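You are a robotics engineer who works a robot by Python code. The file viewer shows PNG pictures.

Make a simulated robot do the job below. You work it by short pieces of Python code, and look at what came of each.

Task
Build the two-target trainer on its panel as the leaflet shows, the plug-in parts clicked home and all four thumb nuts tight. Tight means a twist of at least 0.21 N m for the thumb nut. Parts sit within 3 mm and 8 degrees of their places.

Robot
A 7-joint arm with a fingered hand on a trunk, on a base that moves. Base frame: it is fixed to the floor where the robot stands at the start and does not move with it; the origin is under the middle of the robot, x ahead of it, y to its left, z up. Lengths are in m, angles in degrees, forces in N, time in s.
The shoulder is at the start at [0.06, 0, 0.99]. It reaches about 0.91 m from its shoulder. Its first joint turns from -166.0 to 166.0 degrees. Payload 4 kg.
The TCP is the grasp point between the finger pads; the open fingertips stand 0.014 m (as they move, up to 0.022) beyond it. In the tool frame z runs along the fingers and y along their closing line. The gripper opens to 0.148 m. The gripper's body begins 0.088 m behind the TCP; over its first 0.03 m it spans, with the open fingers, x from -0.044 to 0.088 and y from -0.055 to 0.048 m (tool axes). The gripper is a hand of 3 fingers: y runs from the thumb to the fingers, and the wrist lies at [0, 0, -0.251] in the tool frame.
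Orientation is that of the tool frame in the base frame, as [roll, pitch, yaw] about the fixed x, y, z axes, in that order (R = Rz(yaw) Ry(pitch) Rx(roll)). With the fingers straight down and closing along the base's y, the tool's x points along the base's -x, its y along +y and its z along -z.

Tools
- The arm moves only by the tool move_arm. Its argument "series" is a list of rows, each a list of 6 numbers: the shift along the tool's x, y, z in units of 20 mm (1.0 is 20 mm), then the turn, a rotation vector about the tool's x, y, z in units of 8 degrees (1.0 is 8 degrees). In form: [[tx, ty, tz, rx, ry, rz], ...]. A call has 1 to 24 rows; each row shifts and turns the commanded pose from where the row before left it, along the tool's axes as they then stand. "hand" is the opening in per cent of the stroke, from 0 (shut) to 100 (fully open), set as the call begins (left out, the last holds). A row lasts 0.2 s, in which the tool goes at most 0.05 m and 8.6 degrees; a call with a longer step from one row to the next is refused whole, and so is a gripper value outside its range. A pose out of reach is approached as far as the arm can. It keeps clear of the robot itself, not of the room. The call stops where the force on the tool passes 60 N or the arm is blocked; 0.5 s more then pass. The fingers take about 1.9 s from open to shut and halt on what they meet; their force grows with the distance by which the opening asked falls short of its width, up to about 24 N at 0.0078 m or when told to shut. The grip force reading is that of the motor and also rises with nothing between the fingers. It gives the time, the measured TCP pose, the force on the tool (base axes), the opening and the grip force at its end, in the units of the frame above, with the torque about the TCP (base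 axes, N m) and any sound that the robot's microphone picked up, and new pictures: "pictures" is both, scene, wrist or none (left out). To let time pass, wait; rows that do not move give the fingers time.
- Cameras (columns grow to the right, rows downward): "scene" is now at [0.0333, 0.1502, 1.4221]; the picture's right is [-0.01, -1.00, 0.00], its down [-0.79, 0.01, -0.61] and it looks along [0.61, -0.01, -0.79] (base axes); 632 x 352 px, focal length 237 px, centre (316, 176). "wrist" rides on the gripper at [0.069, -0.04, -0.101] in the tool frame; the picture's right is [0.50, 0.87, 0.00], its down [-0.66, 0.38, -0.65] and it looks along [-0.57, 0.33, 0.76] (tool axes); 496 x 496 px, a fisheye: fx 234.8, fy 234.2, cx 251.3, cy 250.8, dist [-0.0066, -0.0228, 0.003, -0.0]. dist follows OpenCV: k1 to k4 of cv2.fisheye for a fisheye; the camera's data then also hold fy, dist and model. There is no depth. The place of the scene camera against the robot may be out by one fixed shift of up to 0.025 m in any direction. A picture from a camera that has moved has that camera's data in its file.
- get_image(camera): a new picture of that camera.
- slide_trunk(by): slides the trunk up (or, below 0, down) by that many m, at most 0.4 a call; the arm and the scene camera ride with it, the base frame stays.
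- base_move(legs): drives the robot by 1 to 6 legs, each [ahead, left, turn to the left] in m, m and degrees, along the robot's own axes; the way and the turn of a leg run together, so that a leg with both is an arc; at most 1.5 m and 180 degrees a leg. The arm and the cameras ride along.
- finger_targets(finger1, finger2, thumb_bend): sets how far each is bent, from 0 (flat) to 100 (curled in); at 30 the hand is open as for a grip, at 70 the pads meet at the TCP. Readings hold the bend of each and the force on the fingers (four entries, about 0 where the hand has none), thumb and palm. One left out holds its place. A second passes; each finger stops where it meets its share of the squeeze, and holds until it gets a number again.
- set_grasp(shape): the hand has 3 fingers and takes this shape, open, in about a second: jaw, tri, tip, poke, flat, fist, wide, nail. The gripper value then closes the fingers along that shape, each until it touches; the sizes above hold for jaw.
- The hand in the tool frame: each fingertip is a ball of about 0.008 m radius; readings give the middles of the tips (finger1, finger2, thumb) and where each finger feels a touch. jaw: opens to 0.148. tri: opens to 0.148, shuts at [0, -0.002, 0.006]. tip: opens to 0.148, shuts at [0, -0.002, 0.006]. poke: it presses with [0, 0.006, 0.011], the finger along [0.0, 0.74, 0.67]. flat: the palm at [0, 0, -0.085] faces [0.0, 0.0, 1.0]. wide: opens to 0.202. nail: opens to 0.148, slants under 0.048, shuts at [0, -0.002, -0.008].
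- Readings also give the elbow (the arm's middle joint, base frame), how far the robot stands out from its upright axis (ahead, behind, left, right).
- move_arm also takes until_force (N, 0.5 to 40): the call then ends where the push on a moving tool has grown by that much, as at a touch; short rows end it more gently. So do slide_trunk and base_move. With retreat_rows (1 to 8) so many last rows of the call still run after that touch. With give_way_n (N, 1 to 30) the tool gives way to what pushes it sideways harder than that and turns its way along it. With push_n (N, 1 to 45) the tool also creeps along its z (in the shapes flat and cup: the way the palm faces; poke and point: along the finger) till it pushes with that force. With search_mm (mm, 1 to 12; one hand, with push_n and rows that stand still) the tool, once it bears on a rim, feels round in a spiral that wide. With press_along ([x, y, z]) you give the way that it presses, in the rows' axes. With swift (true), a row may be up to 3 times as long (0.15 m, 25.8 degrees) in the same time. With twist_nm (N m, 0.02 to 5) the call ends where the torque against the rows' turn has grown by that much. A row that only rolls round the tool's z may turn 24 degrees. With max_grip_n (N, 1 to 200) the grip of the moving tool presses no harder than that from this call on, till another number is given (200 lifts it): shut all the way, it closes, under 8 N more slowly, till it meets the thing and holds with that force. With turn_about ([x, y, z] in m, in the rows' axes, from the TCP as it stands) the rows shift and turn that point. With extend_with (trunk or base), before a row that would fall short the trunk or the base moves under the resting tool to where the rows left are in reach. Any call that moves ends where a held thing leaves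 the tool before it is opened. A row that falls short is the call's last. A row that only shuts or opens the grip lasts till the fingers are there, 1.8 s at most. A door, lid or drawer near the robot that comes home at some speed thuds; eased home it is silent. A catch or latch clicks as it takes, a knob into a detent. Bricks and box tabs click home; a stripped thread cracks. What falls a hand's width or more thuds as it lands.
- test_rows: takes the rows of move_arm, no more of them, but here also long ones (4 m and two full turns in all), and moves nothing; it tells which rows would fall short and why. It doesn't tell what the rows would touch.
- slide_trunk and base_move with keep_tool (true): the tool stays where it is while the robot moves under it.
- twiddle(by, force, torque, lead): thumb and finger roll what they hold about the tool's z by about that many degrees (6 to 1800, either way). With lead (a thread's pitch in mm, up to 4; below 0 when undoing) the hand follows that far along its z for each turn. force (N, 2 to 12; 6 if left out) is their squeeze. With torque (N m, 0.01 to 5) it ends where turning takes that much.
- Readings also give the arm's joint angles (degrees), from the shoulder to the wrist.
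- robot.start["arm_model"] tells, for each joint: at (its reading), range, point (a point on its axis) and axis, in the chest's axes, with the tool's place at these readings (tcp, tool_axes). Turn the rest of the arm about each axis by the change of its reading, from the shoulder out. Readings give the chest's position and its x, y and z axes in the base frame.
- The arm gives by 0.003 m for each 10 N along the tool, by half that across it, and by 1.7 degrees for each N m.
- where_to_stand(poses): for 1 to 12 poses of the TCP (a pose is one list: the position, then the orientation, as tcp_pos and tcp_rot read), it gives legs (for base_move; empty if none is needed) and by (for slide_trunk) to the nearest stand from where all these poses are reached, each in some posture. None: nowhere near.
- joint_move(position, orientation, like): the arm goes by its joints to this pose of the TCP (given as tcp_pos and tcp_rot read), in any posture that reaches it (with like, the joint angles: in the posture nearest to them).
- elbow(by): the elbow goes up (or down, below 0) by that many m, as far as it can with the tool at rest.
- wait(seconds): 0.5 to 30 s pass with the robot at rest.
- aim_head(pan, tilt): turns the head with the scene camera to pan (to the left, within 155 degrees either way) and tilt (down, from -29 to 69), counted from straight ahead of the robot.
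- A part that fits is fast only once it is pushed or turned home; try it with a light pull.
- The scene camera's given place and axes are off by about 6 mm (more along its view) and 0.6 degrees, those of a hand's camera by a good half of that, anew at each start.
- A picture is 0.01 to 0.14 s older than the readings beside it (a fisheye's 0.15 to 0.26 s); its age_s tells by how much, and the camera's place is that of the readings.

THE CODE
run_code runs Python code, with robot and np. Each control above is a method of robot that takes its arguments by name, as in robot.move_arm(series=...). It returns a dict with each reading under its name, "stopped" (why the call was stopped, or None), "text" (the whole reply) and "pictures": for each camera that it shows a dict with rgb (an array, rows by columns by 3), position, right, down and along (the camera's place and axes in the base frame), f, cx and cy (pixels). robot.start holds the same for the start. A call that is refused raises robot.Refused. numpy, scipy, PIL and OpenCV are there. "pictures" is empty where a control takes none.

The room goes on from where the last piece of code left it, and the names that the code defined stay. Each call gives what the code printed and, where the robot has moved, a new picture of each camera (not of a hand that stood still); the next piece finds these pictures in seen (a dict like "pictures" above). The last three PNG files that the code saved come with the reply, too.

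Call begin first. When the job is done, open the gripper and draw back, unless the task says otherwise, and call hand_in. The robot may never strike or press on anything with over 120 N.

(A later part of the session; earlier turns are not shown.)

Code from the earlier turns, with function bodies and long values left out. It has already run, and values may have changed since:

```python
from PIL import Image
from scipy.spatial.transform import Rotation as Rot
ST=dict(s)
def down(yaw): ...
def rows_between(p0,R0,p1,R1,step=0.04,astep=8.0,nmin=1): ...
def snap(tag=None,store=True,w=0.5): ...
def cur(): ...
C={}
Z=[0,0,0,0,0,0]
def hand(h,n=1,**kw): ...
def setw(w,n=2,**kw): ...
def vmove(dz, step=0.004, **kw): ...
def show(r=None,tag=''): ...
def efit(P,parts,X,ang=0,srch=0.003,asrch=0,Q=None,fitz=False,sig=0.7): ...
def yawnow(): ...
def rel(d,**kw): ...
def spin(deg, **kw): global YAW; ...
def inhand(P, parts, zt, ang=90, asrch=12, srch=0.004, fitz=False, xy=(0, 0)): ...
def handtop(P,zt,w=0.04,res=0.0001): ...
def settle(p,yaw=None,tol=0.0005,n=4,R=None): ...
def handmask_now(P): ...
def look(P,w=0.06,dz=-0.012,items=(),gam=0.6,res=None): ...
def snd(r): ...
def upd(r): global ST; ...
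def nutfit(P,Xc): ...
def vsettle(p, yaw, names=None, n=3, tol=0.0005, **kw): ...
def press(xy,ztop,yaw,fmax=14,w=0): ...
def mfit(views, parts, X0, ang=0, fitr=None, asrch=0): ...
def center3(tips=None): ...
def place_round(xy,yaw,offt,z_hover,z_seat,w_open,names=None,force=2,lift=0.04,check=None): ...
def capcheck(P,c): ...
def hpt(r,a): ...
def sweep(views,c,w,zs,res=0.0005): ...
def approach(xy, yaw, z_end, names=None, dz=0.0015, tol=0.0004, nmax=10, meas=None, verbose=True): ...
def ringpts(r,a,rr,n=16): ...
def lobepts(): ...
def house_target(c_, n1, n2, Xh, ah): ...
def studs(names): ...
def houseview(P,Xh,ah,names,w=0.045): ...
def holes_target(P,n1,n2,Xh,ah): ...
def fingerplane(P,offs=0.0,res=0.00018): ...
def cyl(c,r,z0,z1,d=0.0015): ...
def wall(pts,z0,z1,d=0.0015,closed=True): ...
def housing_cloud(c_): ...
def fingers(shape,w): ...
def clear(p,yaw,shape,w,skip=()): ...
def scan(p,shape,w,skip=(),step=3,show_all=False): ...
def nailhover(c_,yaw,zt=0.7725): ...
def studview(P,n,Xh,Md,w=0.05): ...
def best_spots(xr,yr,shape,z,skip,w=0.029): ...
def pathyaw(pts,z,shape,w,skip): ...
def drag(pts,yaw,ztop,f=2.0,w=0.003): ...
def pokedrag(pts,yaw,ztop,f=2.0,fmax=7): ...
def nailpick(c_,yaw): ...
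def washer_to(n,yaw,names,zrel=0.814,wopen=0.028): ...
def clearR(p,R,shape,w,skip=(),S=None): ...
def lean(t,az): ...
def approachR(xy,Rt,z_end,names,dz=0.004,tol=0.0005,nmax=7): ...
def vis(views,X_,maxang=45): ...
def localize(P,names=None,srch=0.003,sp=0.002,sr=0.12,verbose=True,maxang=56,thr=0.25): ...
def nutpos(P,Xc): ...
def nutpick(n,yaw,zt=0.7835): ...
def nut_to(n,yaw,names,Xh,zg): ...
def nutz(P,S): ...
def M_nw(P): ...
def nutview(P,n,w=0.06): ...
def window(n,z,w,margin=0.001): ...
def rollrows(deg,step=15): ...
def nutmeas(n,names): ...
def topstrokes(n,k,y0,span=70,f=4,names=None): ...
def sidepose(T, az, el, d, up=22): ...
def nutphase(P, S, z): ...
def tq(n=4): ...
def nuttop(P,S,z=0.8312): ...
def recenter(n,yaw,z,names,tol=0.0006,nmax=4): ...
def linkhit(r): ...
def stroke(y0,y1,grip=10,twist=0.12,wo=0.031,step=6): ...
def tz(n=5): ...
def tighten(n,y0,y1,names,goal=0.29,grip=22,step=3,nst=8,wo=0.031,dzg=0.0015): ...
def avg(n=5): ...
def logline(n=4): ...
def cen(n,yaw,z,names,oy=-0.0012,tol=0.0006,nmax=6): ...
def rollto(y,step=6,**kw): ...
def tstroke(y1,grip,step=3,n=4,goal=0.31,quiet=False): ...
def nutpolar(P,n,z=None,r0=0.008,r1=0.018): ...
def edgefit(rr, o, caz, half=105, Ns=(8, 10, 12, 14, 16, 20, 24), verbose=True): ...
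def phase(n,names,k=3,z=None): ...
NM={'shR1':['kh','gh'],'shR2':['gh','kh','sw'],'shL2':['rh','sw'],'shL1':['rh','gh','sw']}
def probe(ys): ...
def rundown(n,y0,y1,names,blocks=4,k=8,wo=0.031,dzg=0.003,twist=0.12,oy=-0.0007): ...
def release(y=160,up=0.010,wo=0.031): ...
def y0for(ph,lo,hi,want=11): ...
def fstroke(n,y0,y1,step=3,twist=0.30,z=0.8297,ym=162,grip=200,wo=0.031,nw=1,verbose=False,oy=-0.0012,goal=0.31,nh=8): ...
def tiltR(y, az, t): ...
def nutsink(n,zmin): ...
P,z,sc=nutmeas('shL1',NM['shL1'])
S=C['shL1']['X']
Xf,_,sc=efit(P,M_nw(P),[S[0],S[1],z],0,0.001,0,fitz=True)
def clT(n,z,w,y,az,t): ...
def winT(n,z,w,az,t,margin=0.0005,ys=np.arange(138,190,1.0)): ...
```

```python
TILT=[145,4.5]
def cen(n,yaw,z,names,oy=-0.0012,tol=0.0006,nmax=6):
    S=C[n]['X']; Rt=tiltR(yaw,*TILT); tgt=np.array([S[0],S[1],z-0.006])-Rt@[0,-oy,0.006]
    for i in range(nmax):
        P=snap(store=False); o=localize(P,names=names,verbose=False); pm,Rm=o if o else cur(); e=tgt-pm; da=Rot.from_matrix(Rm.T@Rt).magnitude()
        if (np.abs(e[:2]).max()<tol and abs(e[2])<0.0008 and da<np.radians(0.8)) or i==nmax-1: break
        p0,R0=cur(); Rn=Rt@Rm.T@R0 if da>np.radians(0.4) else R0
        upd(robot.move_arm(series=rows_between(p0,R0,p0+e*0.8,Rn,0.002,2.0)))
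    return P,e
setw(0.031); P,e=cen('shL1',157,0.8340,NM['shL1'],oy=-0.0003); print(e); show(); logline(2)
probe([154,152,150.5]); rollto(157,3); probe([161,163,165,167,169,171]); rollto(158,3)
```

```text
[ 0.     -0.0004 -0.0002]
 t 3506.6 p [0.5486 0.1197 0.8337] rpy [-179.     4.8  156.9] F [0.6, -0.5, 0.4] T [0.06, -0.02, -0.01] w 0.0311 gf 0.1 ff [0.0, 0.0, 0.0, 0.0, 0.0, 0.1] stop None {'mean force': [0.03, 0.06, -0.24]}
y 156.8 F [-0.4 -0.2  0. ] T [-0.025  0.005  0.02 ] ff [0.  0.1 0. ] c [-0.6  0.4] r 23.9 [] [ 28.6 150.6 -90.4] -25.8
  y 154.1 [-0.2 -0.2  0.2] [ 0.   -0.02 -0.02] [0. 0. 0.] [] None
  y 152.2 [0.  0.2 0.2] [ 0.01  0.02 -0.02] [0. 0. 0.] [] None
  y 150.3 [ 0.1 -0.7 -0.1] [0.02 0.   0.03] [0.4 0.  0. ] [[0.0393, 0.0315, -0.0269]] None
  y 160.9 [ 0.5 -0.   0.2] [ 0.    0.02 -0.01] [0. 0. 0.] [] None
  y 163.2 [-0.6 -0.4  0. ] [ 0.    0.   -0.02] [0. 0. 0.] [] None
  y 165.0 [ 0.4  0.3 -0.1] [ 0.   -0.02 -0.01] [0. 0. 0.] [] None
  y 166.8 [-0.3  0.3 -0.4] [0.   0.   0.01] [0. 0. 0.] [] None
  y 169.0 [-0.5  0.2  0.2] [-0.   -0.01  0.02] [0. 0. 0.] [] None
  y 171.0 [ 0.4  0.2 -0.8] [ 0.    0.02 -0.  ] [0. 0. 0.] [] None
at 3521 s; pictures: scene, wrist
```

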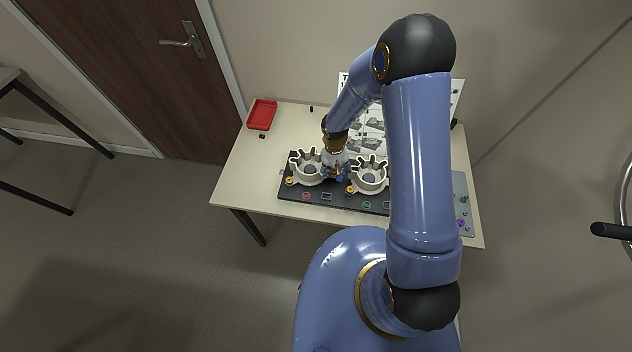

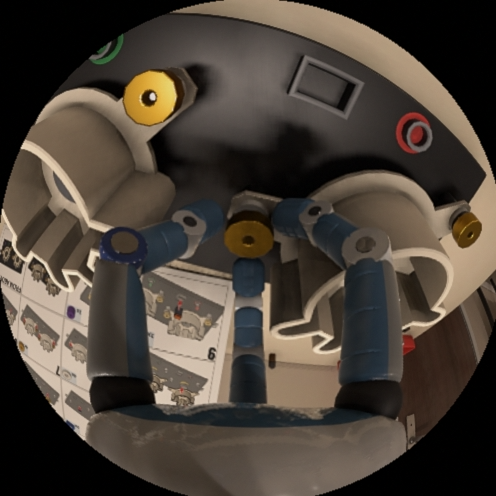

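```python
s_=rundown('shL1',168,153,NM['shL1'],blocks=4,k=5,dzg=0.0027,oy=-0.0005)
P,z,sc=nutmeas('shL1',NM['shL1']); Image.fromarray(nutview(P,'shL1')).save('a.png')
```

```text
top 0.8320 sc 1.29 err [ 0.1 -0.2  0.2] turned 74 T 0.018 t 3546 [0.39 0.05 1.37]
  event {'y': np.float64(153.0), 'T': 0.04, 'F': [1.0, 0.5, -0.5], 'stop': None, 'hit': [], 'w': 0.0266, 'ff': [7.7, 8.4, 0.0, 0.0, 6.9, 0.0], 'hit2': [], 'hit3': []} [[0.0126, 0.0062, 0.0066], [-0.0014, -0.0145, 0.0046]]
top 0.8318 sc 1.30 err [0.2 0.4 0.4] turned 105 T 0.025 t 3555 [0.39 0.05 1.36]
  event {'y': np.float64(152.8), 'T': 0.05, 'F': [2.5, 0.9, 0.4], 'stop': None, 'hit': [], 'w': 0.027, 'ff': [7.5, 9.0, 0.0, 0.0, 6.2, 0.0], 'hit2': [], 'hit3': []} [[-0.0129, 0.0066, 0.0051], [-0.0002, -0.0141, 0.0052]]
top 0.8318 sc 1.34 err [-0.6  0.2 -0.4] turned 120 T 0.050 t 3561 [0.39 0.05 1.37]
  event {'y': np.float64(153.4), 'T': 0.05, 'F': [0.2, 1.0, 0.0], 'stop': None, 'hit': [], 'w': 0.0284, 'ff': [6.2, 6.1, 0.0, 0.0, 3.7, 0.0], 'hit2': [], 'hit3': []} [[0.0125, 0.0062, 0.0057], [-0.0115, 0.0066, 0.0051]]
top 0.8314 sc 1.34 err [ 0.2 -0.2  0.3] turned 134 T 0.050 t 3565 [0.39 0.05 1.36]
nut top 0.8314 1.34
at 3566 s; pictures: scene, wrist, a.png
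```

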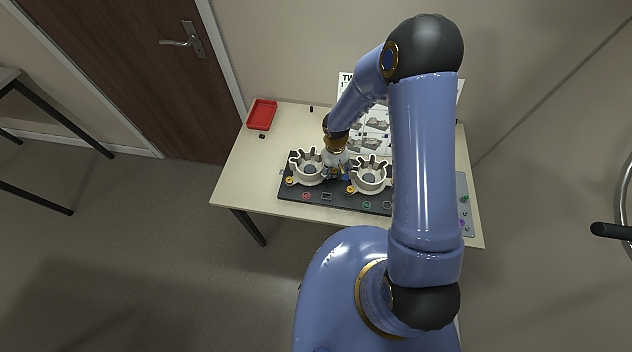

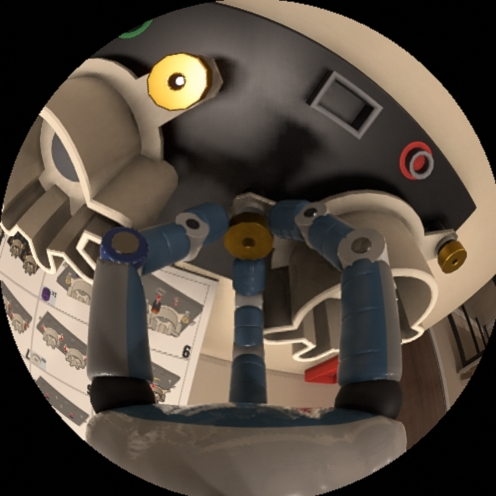

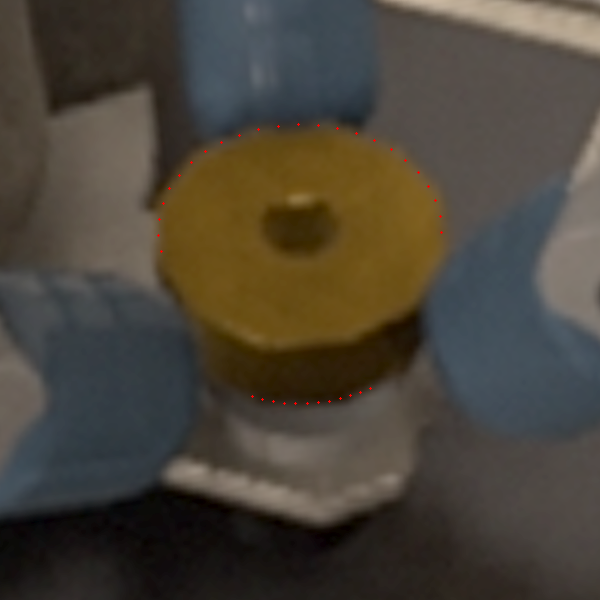

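```python
logline(2); print(ST['width'],ST['bend'],np.round(np.array(ST['fingertips'])*1000,1))
for w in (0.033,):
    setw(w); logline(2); print(ST['width'],ST['bend'],np.round(np.array(ST['fingertips'])*1000,1))
WO=0.033
def stroke(y0,y1,grip=10,twist=0.12,wo=0.031,step=6):
    global WO
    r=upd(robot.move_arm(series=[Z],hand=0,max_grip_n=grip))
    r=upd(robot.move_arm(series=rollrows((y1-yawnow()+180)%360-180,step)+[Z],twist_nm=twist))
    info=dict(y=round(yawnow()%360,1),T=r['torque'][2],F=r['force'],stop=r['stopped'],hit=linkhit(r),w=r['width'],ff=r['finger forces'],rg=round(center3()[1]*1000,1))
    r=upd(robot.move_arm(series=[Z],hand=100*WO/0.148))
    info['hit2']=linkhit(r)
    r=upd(robot.move_arm(series=rollrows((y0-yawnow()+180)%360-180,12)))
    info['hit3']=linkhit(r); ro=center3()[1]; info['ro']=round(ro*1000,1); info['WO']=round(WO,4)
    WO=float(np.clip(WO+0.6*(0.0233-ro),0.029,0.036))
    return info
for i in range(6): 
    s_=stroke(168,153); print({k:s_[k] for k in ('y','T','w','rg','ro','WO','hit','hit2','hit3')},[t for t in (ST.get('touch') or []) if t is not None])
```

```text
y 167.7 F [ 0.8 -0.   0.2] T [ 0.01  -0.01  -0.025] ff [0.8 1.3 0.3] c [-0.1  0.1] r 21.2 [[11.6, 5.9, 6.1], [-11.4, 8.3, 5.3], None] [ 28.2 148.3 -91.2] -34.5
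0.0299 [63.0, 63.0, 62.0] [[ 18.6  10.1   5. ]
 [-18.1  11.2   5.4]
 [ -0.5 -21.1   5. ]]
y 167.8 F [0.6 0.  0.2] T [ 0.01  -0.03   0.005] ff [0.1 0.4 0. ] c [-0.1  0.2] r 21.7 [None, [-12.0, 7.9, 5.2], None] [ 28.8 150.4 -88.1] -34.5
0.0317 [63.0, 63.0, 61.0] [[ 18.3   9.7   6.9]
 [-19.   10.9   5.6]
 [  0.6 -21.5   4.1]]
{'y': np.float64(153.0), 'T': 0.03, 'w': 0.0256, 'rg': np.float64(19.5), 'ro': np.float64(24.0), 'WO': 0.033, 'hit': [], 'hit2': [], 'hit3': []} []
{'y': np.float64(153.0), 'T': 0.05, 'w': 0.0235, 'rg': np.float64(19.3), 'ro': np.float64(24.4), 'WO': 0.0326, 'hit': [], 'hit2': [], 'hit3': [[0.0003, -0.0513, -0.0229]]} [[0.0003, -0.0513, -0.0229]]
{'y': np.float64(153.0), 'T': -0.01, 'w': 0.0235, 'rg': np.float64(18.9), 'ro': np.float64(24.1), 'WO': 0.0319, 'hit': [], 'hit2': [], 'hit3': []} []
{'y': np.float64(152.8), 'T': 0.04, 'w': 0.0254, 'rg': np.float64(19.0), 'ro': np.float64(23.9), 'WO': 0.0314, 'hit': [], 'hit2': [], 'hit3': []} []
{'y': np.float64(153.1), 'T': 0.04, 'w': 0.0246, 'rg': np.float64(19.1), 'ro': np.float64(23.6), 'WO': 0.0311, 'hit': [], 'hit2': [], 'hit3': []} []
{'y': np.float64(153.0), 'T': 0.05, 'w': 0.0242, 'rg': np.float64(19.1), 'ro': np.float64(23.2), 'WO': 0.0309, 'hit': [], 'hit2': [], 'hit3': []} []
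at 3595 s; pictures: scene, wrist
```

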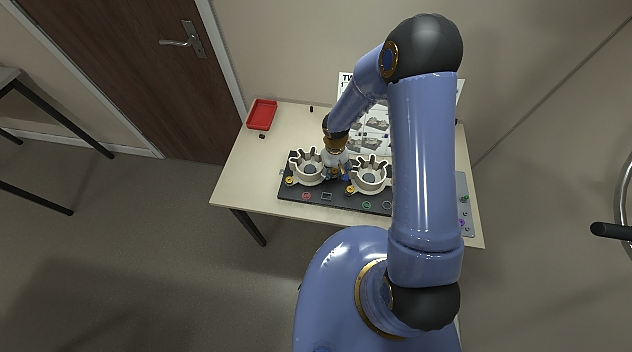

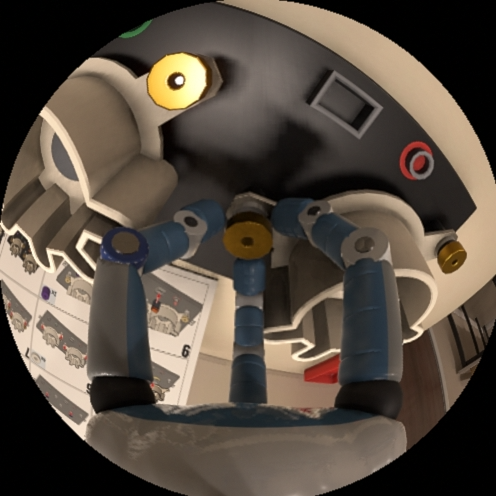

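```python
def stroke(y0,y1,grip=10,twist=0.12,wo=0.031,step=6):
    global WO
    r=upd(robot.move_arm(series=[Z],hand=0,max_grip_n=grip))
    r=upd(robot.move_arm(series=rollrows((y1-yawnow()+180)%360-180,step)+[Z],twist_nm=twist))
    info=dict(y=round(yawnow()%360,1),T=r['torque'][2],F=r['force'],stop=r['stopped'],hit=linkhit(r),w=r['width'],rg=round(center3()[1]*1000,1))
    r=upd(robot.move_arm(series=[Z],hand=100*WO/0.148))
    info['hit2']=linkhit(r)
    r=upd(robot.move_arm(series=rollrows((y0-yawnow()+180)%360-180,12)))
    info['hit3']=linkhit(r); ro=center3()[1]; info['ro']=round(ro*1000,1); info['WO']=round(WO,4); info['ff']=r['finger forces']
    WO=float(np.clip(WO+0.6*(0.0233-ro),0.0313,0.035))
    return info
WO=0.0315
s_=rundown('shL1',166.5,153,NM['shL1'],blocks=10,k=6,dzg=0.0027,oy=-0.0005)
```

```text
top 0.8318 sc 1.31 err [ 0.3 -0.4 -0.2] turned 81 T 0.032 t 3623 [0.39 0.05 1.37]
top 0.8314 sc 1.27 err [ 0.4  0.5 -0.5] turned 162 T 0.035 t 3651 [0.39 0.05 1.36]
  event {'y': np.float64(153.2), 'T': 0.04, 'F': [-2.1, 0.1, -0.1], 'stop': None, 'hit': [], 'w': 0.0255, 'rg': np.float64(19.9), 'hit2': [], 'hit3': [], 'ro': np.float64(22.0), 'WO': 0.0315, 'ff': [0.1, 0.0, 0.0, 0.0, 0.3, 0.0]} [[0.001, -0.0138, 0.0052]]
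top 0.8314 sc 1.29 err [-0.1 -0.2 -0.4] turned 188 T 0.040 t 3660 [0.39 0.05 1.36]
top 0.8312 sc 1.31 err [-0.5 -0.2  0.1] turned 269 T 0.020 t 3685 [0.39 0.05 1.36]
top 0.8312 sc 1.29 err [-0.1  0.3 -0.8] turned 350 T 0.025 t 3711 [0.39 0.05 1.36]
  event {'y': np.float64(153.0), 'T': 0.0, 'F': [-0.9, 0.5, -0.1], 'stop': None, 'hit': [], 'w': 0.0253, 'rg': np.float64(19.1), 'hit2': [], 'hit3': [[-0.0027, -0.0501, -0.0232]], 'ro': np.float64(23.1), 'WO': 0.0321, 'ff': [0.1, 0.0, 0.0, 0.1, 1.0, 0.0]} [[-0.0027, -0.0501, -0.0232]]
top 0.8312 sc 1.34 err [ 0.5 -0.5 -0.1] turned 416 T 0.036 t 3733 [0.39 0.05 1.36]
  event {'y': np.float64(152.9), 'T': 0.05, 'F': [-0.5, -2.1, -0.3], 'stop': None, 'hit': [], 'w': 0.0217, 'rg': np.float64(19.4), 'hit2': [], 'hit3': [[-0.0016, -0.0532, -0.0239]], 'ro': np.float64(24.0), 'WO': 0.0322, 'ff': [0.0, 0.0, 0.0, 0.0, 0.6, 0.1]} [[-0.0016, -0.0532, -0.0239]]
top 0.8310 sc 1.33 err [ 0.1 -0.3  0.4] turned 430 T 0.050 t 3740 [0.39 0.05 1.36]
  event {'y': np.float64(153.1), 'T': 0.02, 'F': [-3.0, 0.3, 1.0], 'stop': None, 'hit': [], 'w': 0.0256, 'rg': np.float64(19.7), 'hit2': [], 'hit3': [[-0.0028, -0.0523, -0.0246]], 'ro': np.float64(23.7), 'WO': 0.0326, 'ff': [0.0, 0.1, 0.0, 0.0, 0.3, 0.0]} [[-0.0028, -0.0523, -0.0246]]
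top 0.8312 sc 1.33 err [-0.2 -0.6  0.2] turned 457 T 0.010 t 3748 [0.39 0.05 1.36]
  event {'y': np.float64(152.9), 'T': 0.04, 'F': [2.5, -1.0, -0.1], 'stop': None, 'hit': [], 'w': 0.0248, 'rg': np.float64(19.1), 'hit2': [], 'hit3': [[-0.002, -0.0523, -0.0237]], 'ro': np.float64(24.2), 'WO': 0.0322, 'ff': [0.0, 0.0, 0.0, 0.0, 1.1, 0.0]} [[-0.002, -0.0523, -0.0237]]
top 0.8308 sc 1.32 err [-0.1 -0.3  0.6] turned 511 T 0.035 t 3767 [0.39 0.05 1.37]
top 0.8306 sc 1.30 err [-0.5 -0.6  0.3] turned 592 T 0.032 t 3793 [0.39 0.05 1.36]
at 3793 s; pictures: scene, wrist
```

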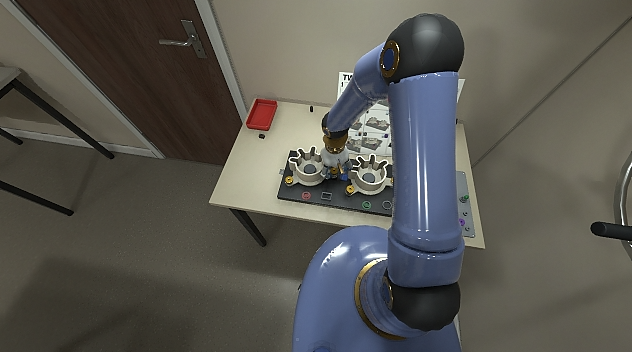

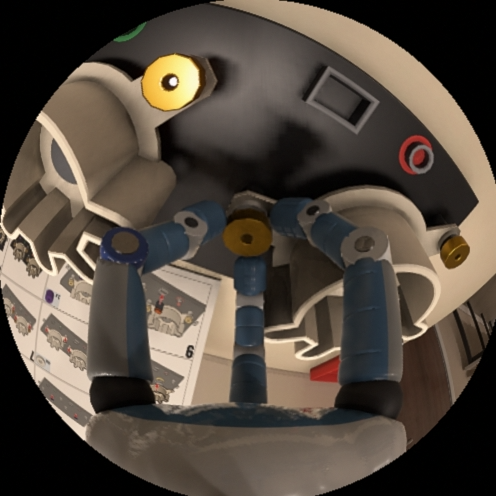

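```python
TILT=[148,5.5]
s_=rundown('shL1',165,152.5,NM['shL1'],blocks=11,k=6,dzg=0.0029,oy=-0.0005)
```

```text
top 0.8306 sc 1.31 err [-0.  -0.  -0.4] turned 75 T 0.028 t 3820 [0.38 0.06 1.36]
top 0.8302 sc 1.32 err [ 0.3 -0.   0.7] turned 150 T 0.027 t 3847 [0.39 0.05 1.36]
top 0.8304 sc 1.34 err [-0.5  0.2  0.3] turned 225 T 0.022 t 3876 [0.39 0.05 1.37]
top 0.8300 sc 1.28 err [-0.6 -0.2 -0.6] turned 299 T 0.027 t 3902 [0.39 0.06 1.37]
top 0.8300 sc 1.31 err [-0.4  0.6 -0.3] turned 374 T 0.038 t 3929 [0.39 0.05 1.37]
  event {'y': np.float64(152.6), 'T': 0.06, 'F': [0.3, -0.3, 0.2], 'stop': None, 'hit': [], 'w': 0.0239, 'rg': np.float64(18.6), 'hit2': [], 'hit3': [[-0.004, -0.0519, -0.0255]], 'ro': np.float64(23.6), 'WO': 0.0315, 'ff': [0.0, 0.0, 0.0, 0.1, 0.4, 0.1]} [[-0.004, -0.0519, -0.0255]]
top 0.8290 sc 1.28 err [ 0.5 -0.2 -0. ] turned 399 T 0.045 t 3940 [0.39 0.06 1.36]
top 0.8292 sc 1.32 err [ 0.  -0.5 -0.2] turned 473 T 0.032 t 3966 [0.39 0.05 1.36]
  event {'y': np.float64(152.7), 'T': 0.02, 'F': [-0.6, -0.2, 0.8], 'stop': None, 'hit': [], 'w': 0.0233, 'rg': np.float64(19.0), 'hit2': [], 'hit3': [[-0.0039, -0.0515, -0.0256]], 'ro': np.float64(23.7), 'WO': 0.0314, 'ff': [0.0, 0.1, 0.0, 0.0, 0.8, 0.0]} [[-0.0039, -0.0515, -0.0256]]
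top 0.8294 sc 1.32 err [ 0.6 -0.1 -0.3] turned 485 T 0.020 t 3972 [0.39 0.05 1.36]
  event {'y': np.float64(152.8), 'T': 0.05, 'F': [-0.8, -0.1, 0.1], 'stop': None, 'hit': [], 'w': 0.0227, 'rg': np.float64(19.7), 'hit2': [], 'hit3': [[-0.0037, -0.0528, -0.0255]], 'ro': np.float64(24.0), 'WO': 0.0316, 'ff': [0.0, 0.0, 0.1, 0.0, 1.2, 0.1]} [[-0.0037, -0.0528, -0.0255]]
top 0.8294 sc 1.30 err [-0.2  0.2  0.7] turned 547 T 0.034 t 3993 [0.39 0.06 1.36]
top 0.8290 sc 1.32 err [-0.1 -0.2  0.8] turned 622 T 0.015 t 4018 [0.39 0.05 1.37]
  event {'y': np.float64(152.5), 'T': 0.03, 'F': [0.0, -0.3, 0.3], 'stop': None, 'hit': [], 'w': 0.0246, 'rg': np.float64(19.4), 'hit2': [], 'hit3': [[-0.0044, -0.0522, -0.0266]], 'ro': np.float64(23.6), 'WO': 0.0313, 'ff': [0.1, 0.0, 0.0, 0.0, 0.8, 0.1]} [[-0.0044, -0.0522, -0.0266]]
top 0.8292 sc 1.32 err [0.3 0.5 0.2] turned 635 T 0.030 t 4024 [0.39 0.05 1.36]
at 4024 s; pictures: scene, wrist
```

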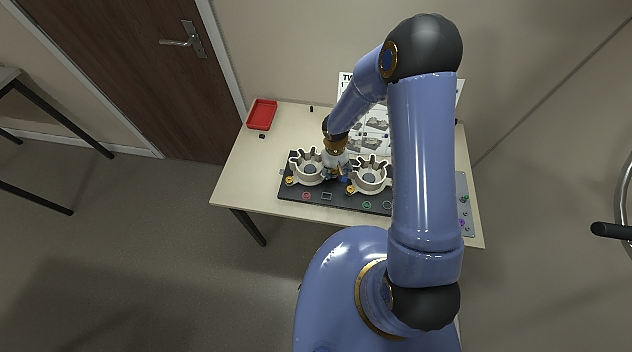

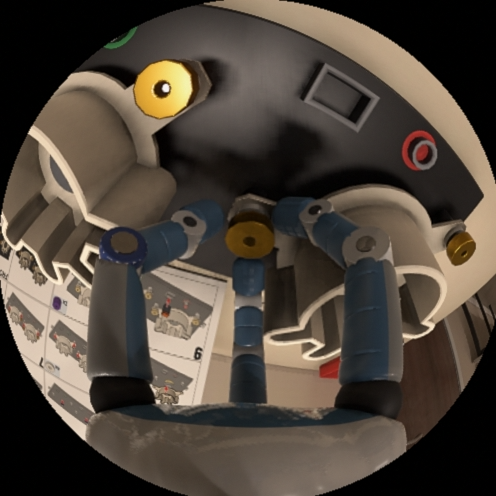

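```python
if s_ is None: s_=rundown('shL1',164.5,152.5,NM['shL1'],blocks=10,k=6,dzg=0.0029,oy=-0.0005)
```

```text
top 0.8288 sc 1.31 err [0.  0.3 0.1] turned 72 T 0.015 t 4047 [0.39 0.05 1.36]
top 0.8288 sc 1.32 err [-0.1 -0.4  0.3] turned 143 T 0.023 t 4073 [0.39 0.05 1.37]
  event {'y': np.float64(152.3), 'T': 0.06, 'F': [-0.3, -0.3, 0.5], 'stop': None, 'hit': [], 'w': 0.0232, 'rg': np.float64(19.1), 'hit2': [], 'hit3': [[-0.0045, -0.0511, -0.0246]], 'ro': np.float64(24.2), 'WO': 0.0324, 'ff': [0.0, 0.1, 0.1, 0.0, 1.0, 0.1]} [[-0.0045, -0.0511, -0.0246]]
top 0.8286 sc 1.30 err [-0.6  0.1 -0.1] turned 180 T 0.027 t 4087 [0.39 0.05 1.36]
  event {'y': np.float64(152.5), 'T': 0.03, 'F': [-0.3, -0.2, 0.1], 'stop': None, 'hit': [], 'w': 0.0251, 'rg': np.float64(19.0), 'hit2': [], 'hit3': [[-0.0036, -0.0513, -0.0264]], 'ro': np.float64(23.3), 'WO': 0.0313, 'ff': [0.0, 0.1, 0.1, 0.0, 0.3, 0.0]} [[-0.0036, -0.0513, -0.0264]]
top 0.8288 sc 1.31 err [ 0.1 -0.1  0.2] turned 239 T 0.036 t 4110 [0.39 0.06 1.36]
top 0.8284 sc 1.30 err [-0.5  0.3  0.1] turned 311 T 0.080 t 4135 [0.39 0.06 1.36]
top 0.8284 sc 1.31 err [-0.1 -0.2 -0.4] turned 382 T 0.057 t 4161 [0.39 0.05 1.36]
  event {'y': np.float64(152.4), 'T': 0.05, 'F': [-0.6, 0.9, -0.1], 'stop': None, 'hit': [], 'w': 0.0245, 'rg': np.float64(19.2), 'hit2': [], 'hit3': [[-0.004, -0.0519, -0.0247]], 'ro': np.float64(23.2), 'WO': 0.0315, 'ff': [0.1, 0.0, 0.0, 0.1, 0.3, 0.0]} [[-0.004, -0.0519, -0.0247]]
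top 0.8284 sc 1.34 err [ 0.6 -0.1  0. ] turned 442 T 0.080 t 4183 [0.39 0.05 1.36]
top 0.8282 sc 1.34 err [ 0.1 -0.   0.1] turned 513 T 0.110 t 4210 [0.39 0.05 1.36]
  event {'y': np.float64(152.7), 'T': 0.09, 'F': [-1.7, 0.2, 0.1], 'stop': None, 'hit': [], 'w': 0.0242, 'rg': np.float64(19.0), 'hit2': [], 'hit3': [[-0.0041, -0.0528, -0.0258]], 'ro': np.float64(23.2), 'WO': 0.0313, 'ff': [0.0, 0.1, 0.1, 0.0, 0.6, 0.0]} [[-0.0041, -0.0528, -0.0258]]
top 0.8280 sc 1.32 err [ 0.1 -0.  -0.1] turned 584 T 0.105 t 4236 [0.39 0.05 1.36]
  event {'y': np.float64(152.8), 'T': 0.1, 'F': [-1.4, 1.1, -0.1], 'stop': None, 'hit': [], 'w': 0.0241, 'rg': np.float64(19.2), 'hit2': [], 'hit3': [[-0.0045, -0.0528, -0.0245]], 'ro': np.float64(23.4), 'WO': 0.0314, 'ff': [0.0, 0.0, 0.0, 0.1, 0.4, 0.0]} [[-0.0045, -0.0528, -0.0245]]
top 0.8280 sc 1.31 err [-0.1  0.2 -0.5] turned 596 T 0.100 t 4241 [0.39 0.06 1.36]
at 4242 s; pictures: scene, wrist
```

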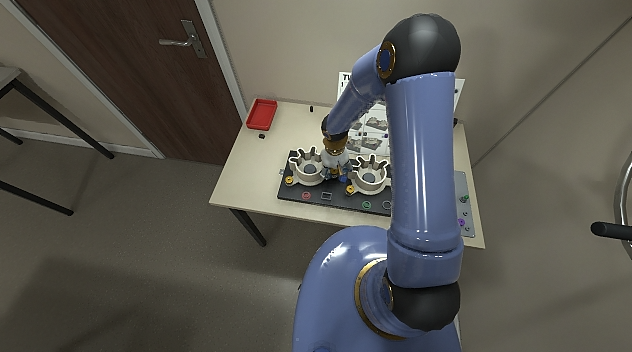

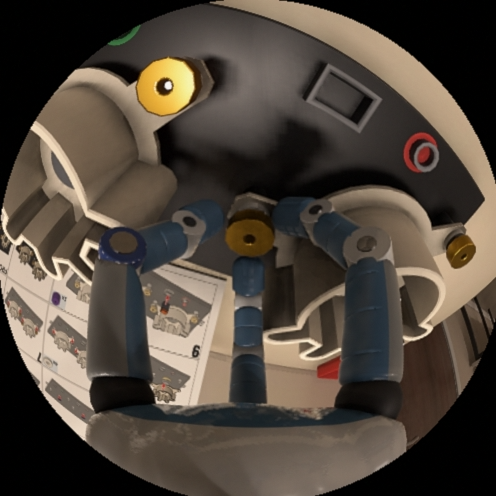

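```python
rollto(158); vmove(0.010,0.004); setw(0.035); ph=phase('shL1',NM['shL1']); print(ph); ph=ph[0]
for k in range(5):
    ph,T,Txy=fstroke('shL1',164,151.5,twist=0.35,ym=158,z=0.8306,wo=0.0315,oy=-0.0008,verbose=k==0)
    if T>0.295 or np.abs(Txy).max()>0.1: break
```

```text
(20.2, 0.166, 0.828)
touch at start [None, None, [-0.0042, -0.0523, -0.0259]] [-0.6   0.4  -0.25]
    t 4254.9 [25. 22. 23.] [0.01, 0.05, 0.12] [64.0, 65.0, 64.0] 151.7 [5.7 6.3 4.6]
    t 4255.2 [24. 22. 23.] [0.01, 0.07, 0.14] [64.0, 65.0, 64.0] 151.8 [5.7 6.3 4.6]
    t 4255.5 [24. 22. 23.] [0.0, 0.05, 0.16] [64.0, 65.0, 64.0] 151.8 [5.7 6.2 4.6]
    t 4255.8 [24. 23. 23.] [0.04, 0.03, 0.13] [64.0, 65.0, 64.0] 151.9 [4.8 6.3 4.6]
    t 4256.1 [23. 23. 23.] [0.03, 0.04, 0.15] [64.0, 65.0, 64.0] 151.9 [4.8 6.3 4.6]
    t 4256.4 [23. 23. 23.] [-0.01, 0.03, 0.13] [64.0, 65.0, 64.0] 151.9 [4.8 6.3 4.6]
    t 4256.7 [23. 23. 23.] [0.05, 0.06, 0.14] [64.0, 65.0, 64.0] 151.9 [4.8 6.3 4.6]
    t 4257.2 [22. 24. 23.] [0.03, 0.09, 0.14] [64.0, 65.0, 64.0] 151.9 [5.4 6.3 4.6]
    t 4257.5 [22. 24. 23.] [-0.01, 0.06, 0.12] [64.0, 65.0, 64.0] 151.9 [4.4 6.3 4.6]
y0 164 T0 -0.03 end yaw 151.9 stop False T [0.12, 0.14, 0.16, 0.13, 0.15, 0.13, 0.14, 0.14, 0.12] best 0.147 F [0.9, -1.0, -0.3] Txy [0.02 0.05] ff [25. 22. 23.]
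   phase (15.9, 0.17, 0.828)
y0 164 T0 -0.04 end yaw 151.5 stop False T [0.05, 0.13, 0.12, 0.14, 0.1, 0.13, 0.12, 0.07, 0.06] best 0.130 F [-1.3, -1.5, -0.4] Txy [-0.01  0.06] ff [23. 21. 22.]
   phase (14.4, 0.115, 0.828)
y0 164 T0 0.03 end yaw 151.8 stop False T [0.08, 0.09, 0.15, 0.21, 0.16, 0.13, 0.08] best 0.173 F [-0.4, -1.5, 0.6] Txy [0.02 0.03] ff [23. 22. 19.]
   phase (13.3, 0.139, 0.8278)
touch at start [None, None, [-0.0038, -0.0529, -0.0254]] [-0.5  1.   0.4]
y0 164 T0 0.06 end yaw 151.8 stop False T [0.0, 0.08, 0.08, 0.06, 0.07, 0.07, 0.07, 0.08, 0.08] best 0.077 F [0.4, -2.5, -0.8] Txy [0.02 0.02] ff [23. 24. 21.]
   phase (13.1, 0.125, 0.8278)
y0 164 T0 0.08 end yaw 152.0 stop False T [0.12, 0.14, 0.11, 0.14, 0.14, 0.18, 0.11, 0.09, 0.08] best 0.153 F [0.7, -1.3, -0.1] Txy [0.02 0.02] ff [22. 22. 20.]
   phase (8.1, 0.102, 0.8278)
at 4338 s; pictures: scene, wrist
```

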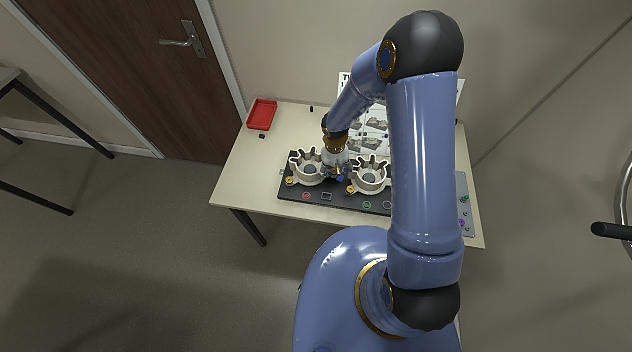

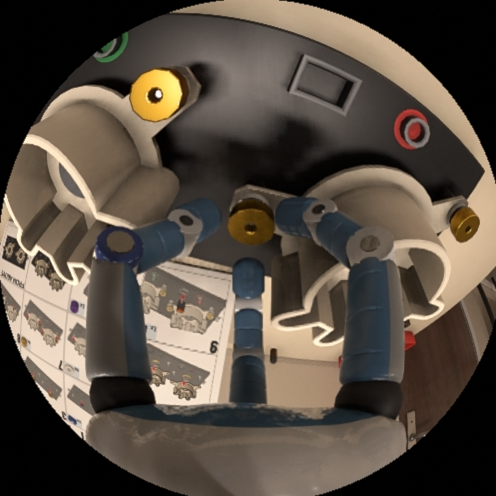

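```python
def gstroke(n,y0,y1,yo=162,step=3,twist=0.35,z=0.8306,ym=158,wo=0.0315,oy=-0.0008,goal=0.31,nh=8,verbose=False):
    setw(wo); cen(n,ym,z+0.004,NM[n],nmax=3,oy=oy); cen(n,ym,z,NM[n],oy=oy); rollto(min(y0,yo),3)
    if y0>yo:
        r=upd(robot.move_arm(series=[Z],hand=0,max_grip_n=1.5)); f0=np.round(r['finger forces'],1)[[0,1,4]]
        r=rollto(y0,2,twist_nm=0.1); F,T,tp,ff,r=avg(2); print('  slid back',f0,'y %.1f'%(yawnow()%360),np.round(F,1),np.round(T,2),np.round(ff[[0,1,4]],1),linkhit(r),'r %.1f'%(center3(tp)[1]*1000))
    ys=yawnow()%360
    r=upd(robot.move_arm(series=[Z]*2,hand=0,max_grip_n=200))
    T0=r['torque']; b0=np.array(r['bend']); f0=np.round(r['finger forces'],0)[[0,1,4]]
    r=upd(robot.move_arm(series=rollrows(y1-ys,step),twist_nm=twist)); rs=[r]
    for _ in range(nh):
        q=upd(robot.move_arm(series=[Z])); rs.append(q); L=[q['torque'][2] for q in rs]
        if np.abs(np.array(q['bend'])-b0).max()>=3: print('   finger slid',q['bend']); break
        if len(L)>=3 and (np.mean(L[-3:])>goal or np.mean(L[-2:])<max(L)-0.1): break
    Txy=np.mean([q['torque'][:2] for q in rs],0); Tm=float(np.max(np.convolve(L,np.ones(3)/3,'valid'))) if len(L)>2 else np.mean(L)
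    print('y0 %.1f'%ys,'T0',T0,f0,'end yaw %.1f'%(yawnow()%360),'stop',r['stopped'] is not None,'T',L,'best %.3f'%Tm,'F',r['force'],'Txy',np.round(Txy,2),'ff',np.round(r['finger forces'],0)[[0,1,4]])
    if yawnow()%360>yo:
        upd(robot.move_arm(series=[Z],hand=0,max_grip_n=1.5)); rollto(yo-2,3)
    release(ym,wo=wo); ph=phase(n,NM[n]); print('   phase',ph); return ph[0],Tm,Txy
ph,T,Txy=gstroke('shL1',169,151.5)
```

```text
slid back [1.3 1.2 1.6] y 168.9 [ 0.4 -0.3  0.4] [-0.    0.   -0.02] [0.8 1.2 1.4] [] r 20.5
y0 168.9 T0 [0.02, 0.08, 0.03] [15. 15. 15.] end yaw 151.9 stop False T [0.19, 0.21, 0.22, 0.16, 0.22, 0.18, 0.15, 0.19, 0.19] best 0.207 F [-0.5, -1.1, 0.6] Txy [-0.01  0.08] ff [23. 21. 23.]
   phase (22.7, 0.141, 0.828)
at 4360 s; pictures: scene, wrist
```

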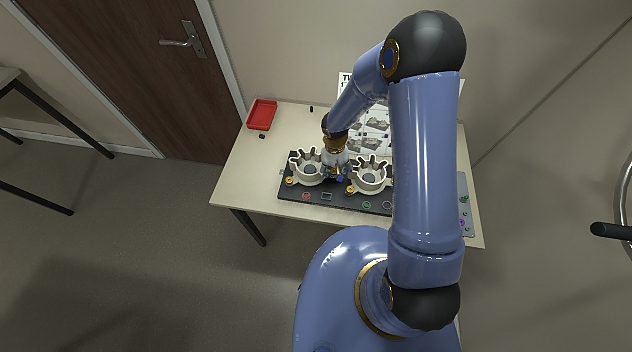

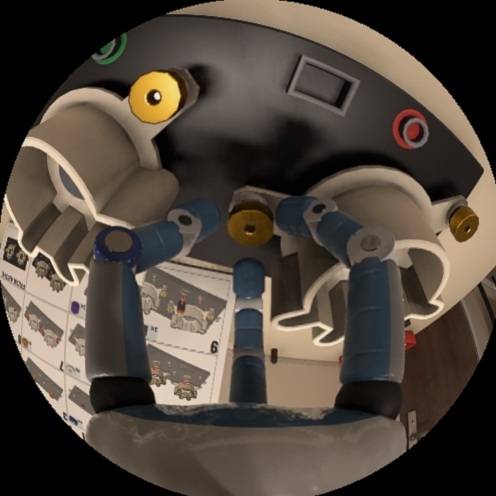

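```python
for az,t in [(180,5.5),(195,5.5),(210,5.5),(195,7),(210,7),(225,6)]: print(az,t,winT('shL1',0.8306,0.0315,az,t),winT('shL1',0.8306,0.024,az,t))
TILT=[200,6]
def lprobe(ys):
    for y in ys:
        r=rollto(y,1.5,twist_nm=0.1); F,T,tp,ff,r2=avg(2); t=linkhit(r2)
        print('  y %.1f'%(yawnow()%360),np.round(F,1),np.round(T,2),np.round(ff[[0,1,4]],1),t,r['stopped'])
        if t or r['stopped'] or np.abs(T).max()>0.08: return yawnow()%360
setw(0.0315); cen('shL1',154,0.838,NM['shL1'],oy=-0.0008); cen('shL1',154,0.8306,NM['shL1'],oy=-0.0008); logline(2)
hand(0,1,max_grip_n=1.5); logline(2); lprobe([150,148,146.5,145]); rollto(154,3); lprobe([157,159,161]); rollto(154,3); setw(0.0315)
```

```text
180 5.5 (149.0, 160.0, 4.6) (147.0, 165.0, 5.7)
195 5.5 (148.0, 158.0, 4.4) (146.0, 161.0, 5.6)
210 5.5 (147.0, 157.0, 4.3) (145.0, 159.0, 5.2)
195 7 (147.0, 158.0, 4.9) (145.0, 161.0, 5.7)
210 7 (146.0, 156.0, 4.7) (144.0, 158.0, 5.7)
225 6 (146.0, 155.0, 4.0) (144.0, 157.0, 4.9)
y 154.2 F [ 0.5 -0.2 -0.3] T [-0.005 -0.01   0.01 ] ff [0. 0. 0.] c [0.1 0.2] r 24.2 [] [ 30.3 151.8 -90.6] -23.0
y 154.2 F [0.3 0.  1. ] T [-0.01  -0.005 -0.015] ff [1.4 1.5 0.8] c [-0.2  0.5] r 20.5 [[11.9, 6.9, 6.0], [-12.9, 7.0, 4.9], [0.4, -12.8, 6.3]] [ 28.8 154.4 -90. ] -23.0
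  y 150.0 [0.4 0.2 1.2] [-0.01  0.    0.06] [1.6 1.4 1.8] [] None
  y 148.1 [-0.7 -1.1  0.3] [-0.02  0.01  0.06] [1.  1.1 2.3] [] None
  y 146.3 [-0.3 -0.8  0. ] [-0.03  0.02  0.02] [1.3 1.  1.8] [] None
  y 145.0 [-0.6 -0.2  1.3] [-0.02  0.02  0.05] [2.  1.  1.8] [] None
  y 157.0 [-1.4 -0.5  0.2] [ 0.01  0.   -0.  ] [1.2 0.7 1.4] [] None
  y 159.0 [-0.6 -1.   0.2] [-0.01 -0.02 -0.01] [0.9 1.  1.6] [] None
  y 160.9 [-0.4  0.2 -0. ] [-0.    0.01  0.  ] [1.  0.6 0.4] [] None
at 4384 s; pictures: scene, wrist
```

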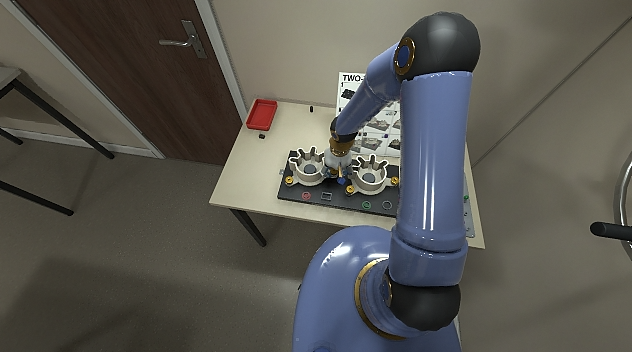

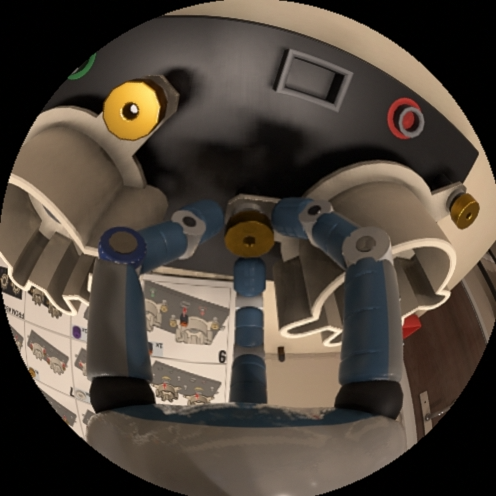

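```python
def gstroke(n,y0,y1,yo=162,step=3,twist=0.35,z=0.8306,ym=158,wo=0.0315,oy=-0.0008,goal=0.31,nh=8,verbose=False):
    setw(wo); cen(n,ym,z+0.004,NM[n],nmax=3,oy=oy); cen(n,ym,z,NM[n],oy=oy); rollto(min(y0,yo),3)
    if y0>yo:
        r=upd(robot.move_arm(series=[Z],hand=0,max_grip_n=1.5)); f0=np.round(r['finger forces'],1)[[0,1,4]]
        r=rollto(y0,2,twist_nm=0.1); F,T,tp,ff,r=avg(2); print('  slid back',f0,'y %.1f'%(yawnow()%360),np.round(F,1),np.round(T,2),np.round(ff[[0,1,4]],1),linkhit(r),'r %.1f'%(center3(tp)[1]*1000))
    ys=yawnow()%360
    r=upd(robot.move_arm(series=[Z]*4,hand=0,max_grip_n=200))
    T0=r['torque']; b0=np.array(r['bend']); f0=np.round(r['finger forces'],0)[[0,1,4]]
    r=upd(robot.move_arm(series=rollrows(y1-ys,step),twist_nm=twist)); rs=[r]
    for _ in range(nh):
        q=upd(robot.move_arm(series=[Z])); rs.append(q); L=[q['torque'][2] for q in rs]
        if np.abs(np.array(q['bend'])-b0).max()>=3: print('   finger slid',q['bend']); break
        if len(L)>=3 and (np.mean(L[-3:])>goal or np.mean(L[-2:])<max(L)-0.1): break
    Txy=np.mean([q['torque'][:2] for q in rs],0); Tm=float(np.max(np.convolve(L,np.ones(3)/3,'valid'))) if len(L)>2 else np.mean(L)
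    print('y0 %.1f'%ys,'T0',T0,f0,'end yaw %.1f'%(yawnow()%360),'stop',r['stopped'] is not None,'T',L,'best %.3f'%Tm,'F',r['force'],'Txy',np.round(Txy,2),'ff',np.round(r['finger forces'],0)[[0,1,4]])
    rollto(yawnow()%360+2.5,2.5); setw(0.029); rollto(ym,3); setw(0.032); vmove(0.010,0.004); setw(0.035)
    ph=phase(n,NM[n]); print('   phase',ph); return ph[0],Tm,Txy
ph,T,Txy=gstroke('shL1',159,145,yo=157,ym=153)
```

```text
slid back [1.7 1.6 0.7] y 159.1 [0.1 0.7 0.6] [0.   0.02 0.  ] [0.2 0.6 0.1] [] r 18.8
y0 159.1 T0 [0.03, -0.08, -0.02] [13. 15. 12.] end yaw 145.6 stop False T [0.2, 0.18, 0.21, 0.19, 0.22, 0.22, 0.25, 0.2, 0.24] best 0.230 F [2.8, -1.0, 0.8] Txy [ 0.04 -0.18] ff [22. 21. 20.]
   phase (16.3, 0.164, 0.8278)
at 4404 s; pictures: scene, wrist
```

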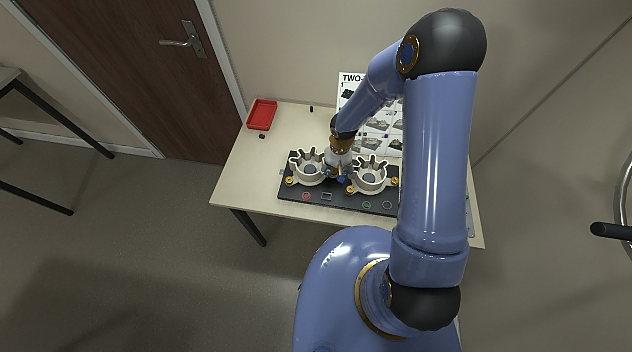

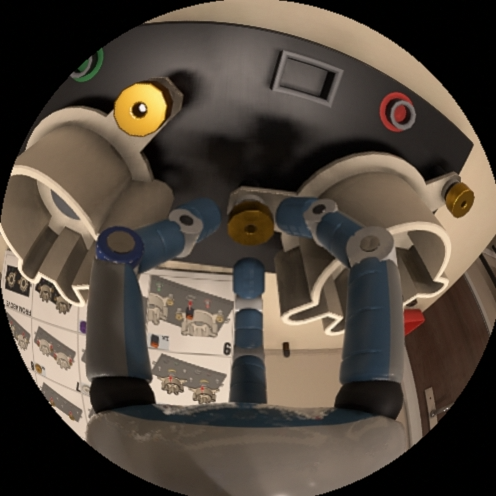

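```python
for az,t in [(148,5.5),(160,5.5),(170,5.5),(160,7),(140,7)]:
    print(az,t,[(y,round(clT('shL1',0.8306,0.026,y,az,t)*1000,1)) for y in range(164,186,3)])
TILT=[155,5.5]
setw(0.0315); cen('shL1',158,0.838,NM['shL1'],oy=-0.0008); cen('shL1',158,0.8308,NM['shL1'],oy=-0.0008); logline(2)
hand(0,1,max_grip_n=1.5); logline(2); print(lprobe([164,168,171,173,175,177,179]))
```

```text
148 5.5 [(164, np.float64(2.9)), (167, np.float64(1.8)), (170, np.float64(1.4)), (173, np.float64(-0.0)), (176, np.float64(-0.9)), (179, np.float64(-1.6)), (182, np.float64(-2.0)), (185, np.float64(-2.1))]
160 5.5 [(164, np.float64(2.0)), (167, np.float64(1.1)), (170, np.float64(0.5)), (173, np.float64(0.3)), (176, np.float64(-0.1)), (179, np.float64(-0.7)), (182, np.float64(-1.1)), (185, np.float64(-1.2))]
170 5.5 [(164, np.float64(1.1)), (167, np.float64(0.2)), (170, np.float64(-0.4)), (173, np.float64(-0.4)), (176, np.float64(-0.3)), (179, np.float64(0.0)), (182, np.float64(-0.5)), (185, np.float64(-0.6))]
160 7 [(164, np.float64(2.4)), (167, np.float64(1.5)), (170, np.float64(0.8)), (173, np.float64(0.7)), (176, np.float64(0.6)), (179, np.float64(-0.0)), (182, np.float64(-0.4)), (185, np.float64(-0.6))]
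140 7 [(164, np.float64(3.9)), (167, np.float64(2.3)), (170, np.float64(0.8)), (173, np.float64(-0.5)), (176, np.float64(-1.2)), (179, np.float64(-2.0)), (182, np.float64(-2.3)), (185, np.float64(-2.5))]
y 158.2 F [-0.2  0.1  0.2] T [ 0.01  -0.01  -0.005] ff [0.1 0.  0. ] c [-0.2 -0.5] r 23.8 [] [ 32.9 148.8 -90.6] -22.2
y 158.2 F [-1.5 -0.8  0.4] T [-0.015  0.015  0.   ] ff [1.4 1.2 2.7] c [0.4 1.2] r 20.6 [[13.1, 6.2, 7.0], [-12.1, 7.4, 6.0], [-1.3, -13.3, 6.2]] [ 28.6 149.5 -90.8] -22.2
  y 163.5 [-0.1 -1.3  0.4] [ 0.    0.   -0.04] [1.6 2.  2.7] [] None
  y 168.2 [-0.5 -0.3  0.5] [-0.   -0.01 -0.02] [1.2 1.7 2.3] [] None
  y 170.9 [-0.6 -0.6  0.6] [-0.   -0.02  0.  ] [1.  1.6 2.2] [] None
  y 173.1 [-0.4 -1.1 -0.3] [ 0.01 -0.02 -0.  ] [1.  1.6 2.2] [] None
  y 174.3 [ 0.1 -2.8 -0.4] [ 0.08 -0.06 -0.1 ] [1.  4.4 2.1] [[-0.0423, 0.03, -0.025]] stopped in row 2: the torque grew by the amount asked; the commanded pose is now the measured one
174.32606056627125
at 4421 s; pictures: scene, wrist
```

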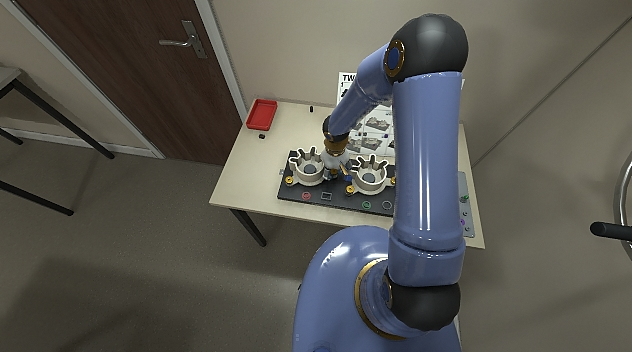

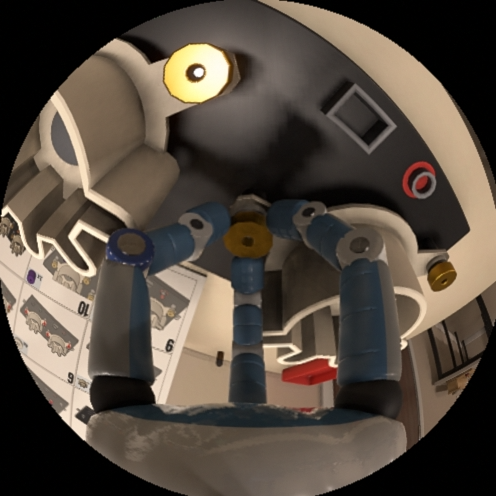

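```python
def squeeze_stroke(n,y1,ym,step=3,twist=0.35,goal=0.31,nh=8):
    ys=yawnow()%360
    r=upd(robot.move_arm(series=[Z]*6,hand=0,max_grip_n=200))
    T0=r['torque']; b0=np.array(r['bend']); f0=np.round(r['finger forces'],0)[[0,1,4]]
    r=upd(robot.move_arm(series=rollrows(y1-ys,step),twist_nm=twist)); rs=[r]
    for _ in range(nh):
        q=upd(robot.move_arm(series=[Z])); rs.append(q); L=[q['torque'][2] for q in rs]
        if np.abs(np.array(q['bend'])-b0).max()>=3: print('   finger slid',q['bend']); break
        if len(L)>=3 and (np.mean(L[-3:])>goal or np.mean(L[-2:])<max(L)-0.1): break
    Txy=np.mean([q['torque'][:2] for q in rs],0); Tm=float(np.max(np.convolve(L,np.ones(3)/3,'valid'))) if len(L)>2 else np.mean(L)
    print('y0 %.1f'%ys,'T0',T0,f0,'end yaw %.1f'%(yawnow()%360),'stop',r['stopped'] is not None,'T',L,'best %.3f'%Tm,'F',r['force'],'Txy',np.round(Txy,2),'ff',np.round(r['finger forces'],0)[[0,1,4]])
    rollto(yawnow()%360+2.5,2.5); setw(0.029); rollto(ym,3); setw(0.032); vmove(0.010,0.004); setw(0.035)
    ph=phase(n,NM[n]); print('   phase',ph); return ph[0],Tm,Txy
rollto(173.2,1.5); logline(2)
ph,T,Txy=squeeze_stroke('shL1',159,158)
```

```text
y 173.3 F [-0.3 -0.4  0.1] T [-0.02  -0.005 -0.02 ] ff [1.  1.7 2. ] c [-0.7  0.2] r 20.0 [[10.9, 7.0, 6.0], [-13.2, 6.1, 6.4], [1.3, -13.2, 6.0]] [ 24.6 150.2 -89. ] -32.7
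   finger slid [67.0, 74.0, 65.0]
y0 173.3 T0 [-0.01, 0.02, 0.03] [14. 14. 15.] end yaw 159.1 stop False T [0.14, 0.14, 0.19, 0.22, 0.25, 0.24, 0.24, 0.22, -0.01] best 0.243 F [-0.1, -2.1, -0.6] Txy [-0.07  0.03] ff [20. 24. 22.]
   phase (13.4, 0.126, 0.8278)
at 4436 s; pictures: scene, wrist
```

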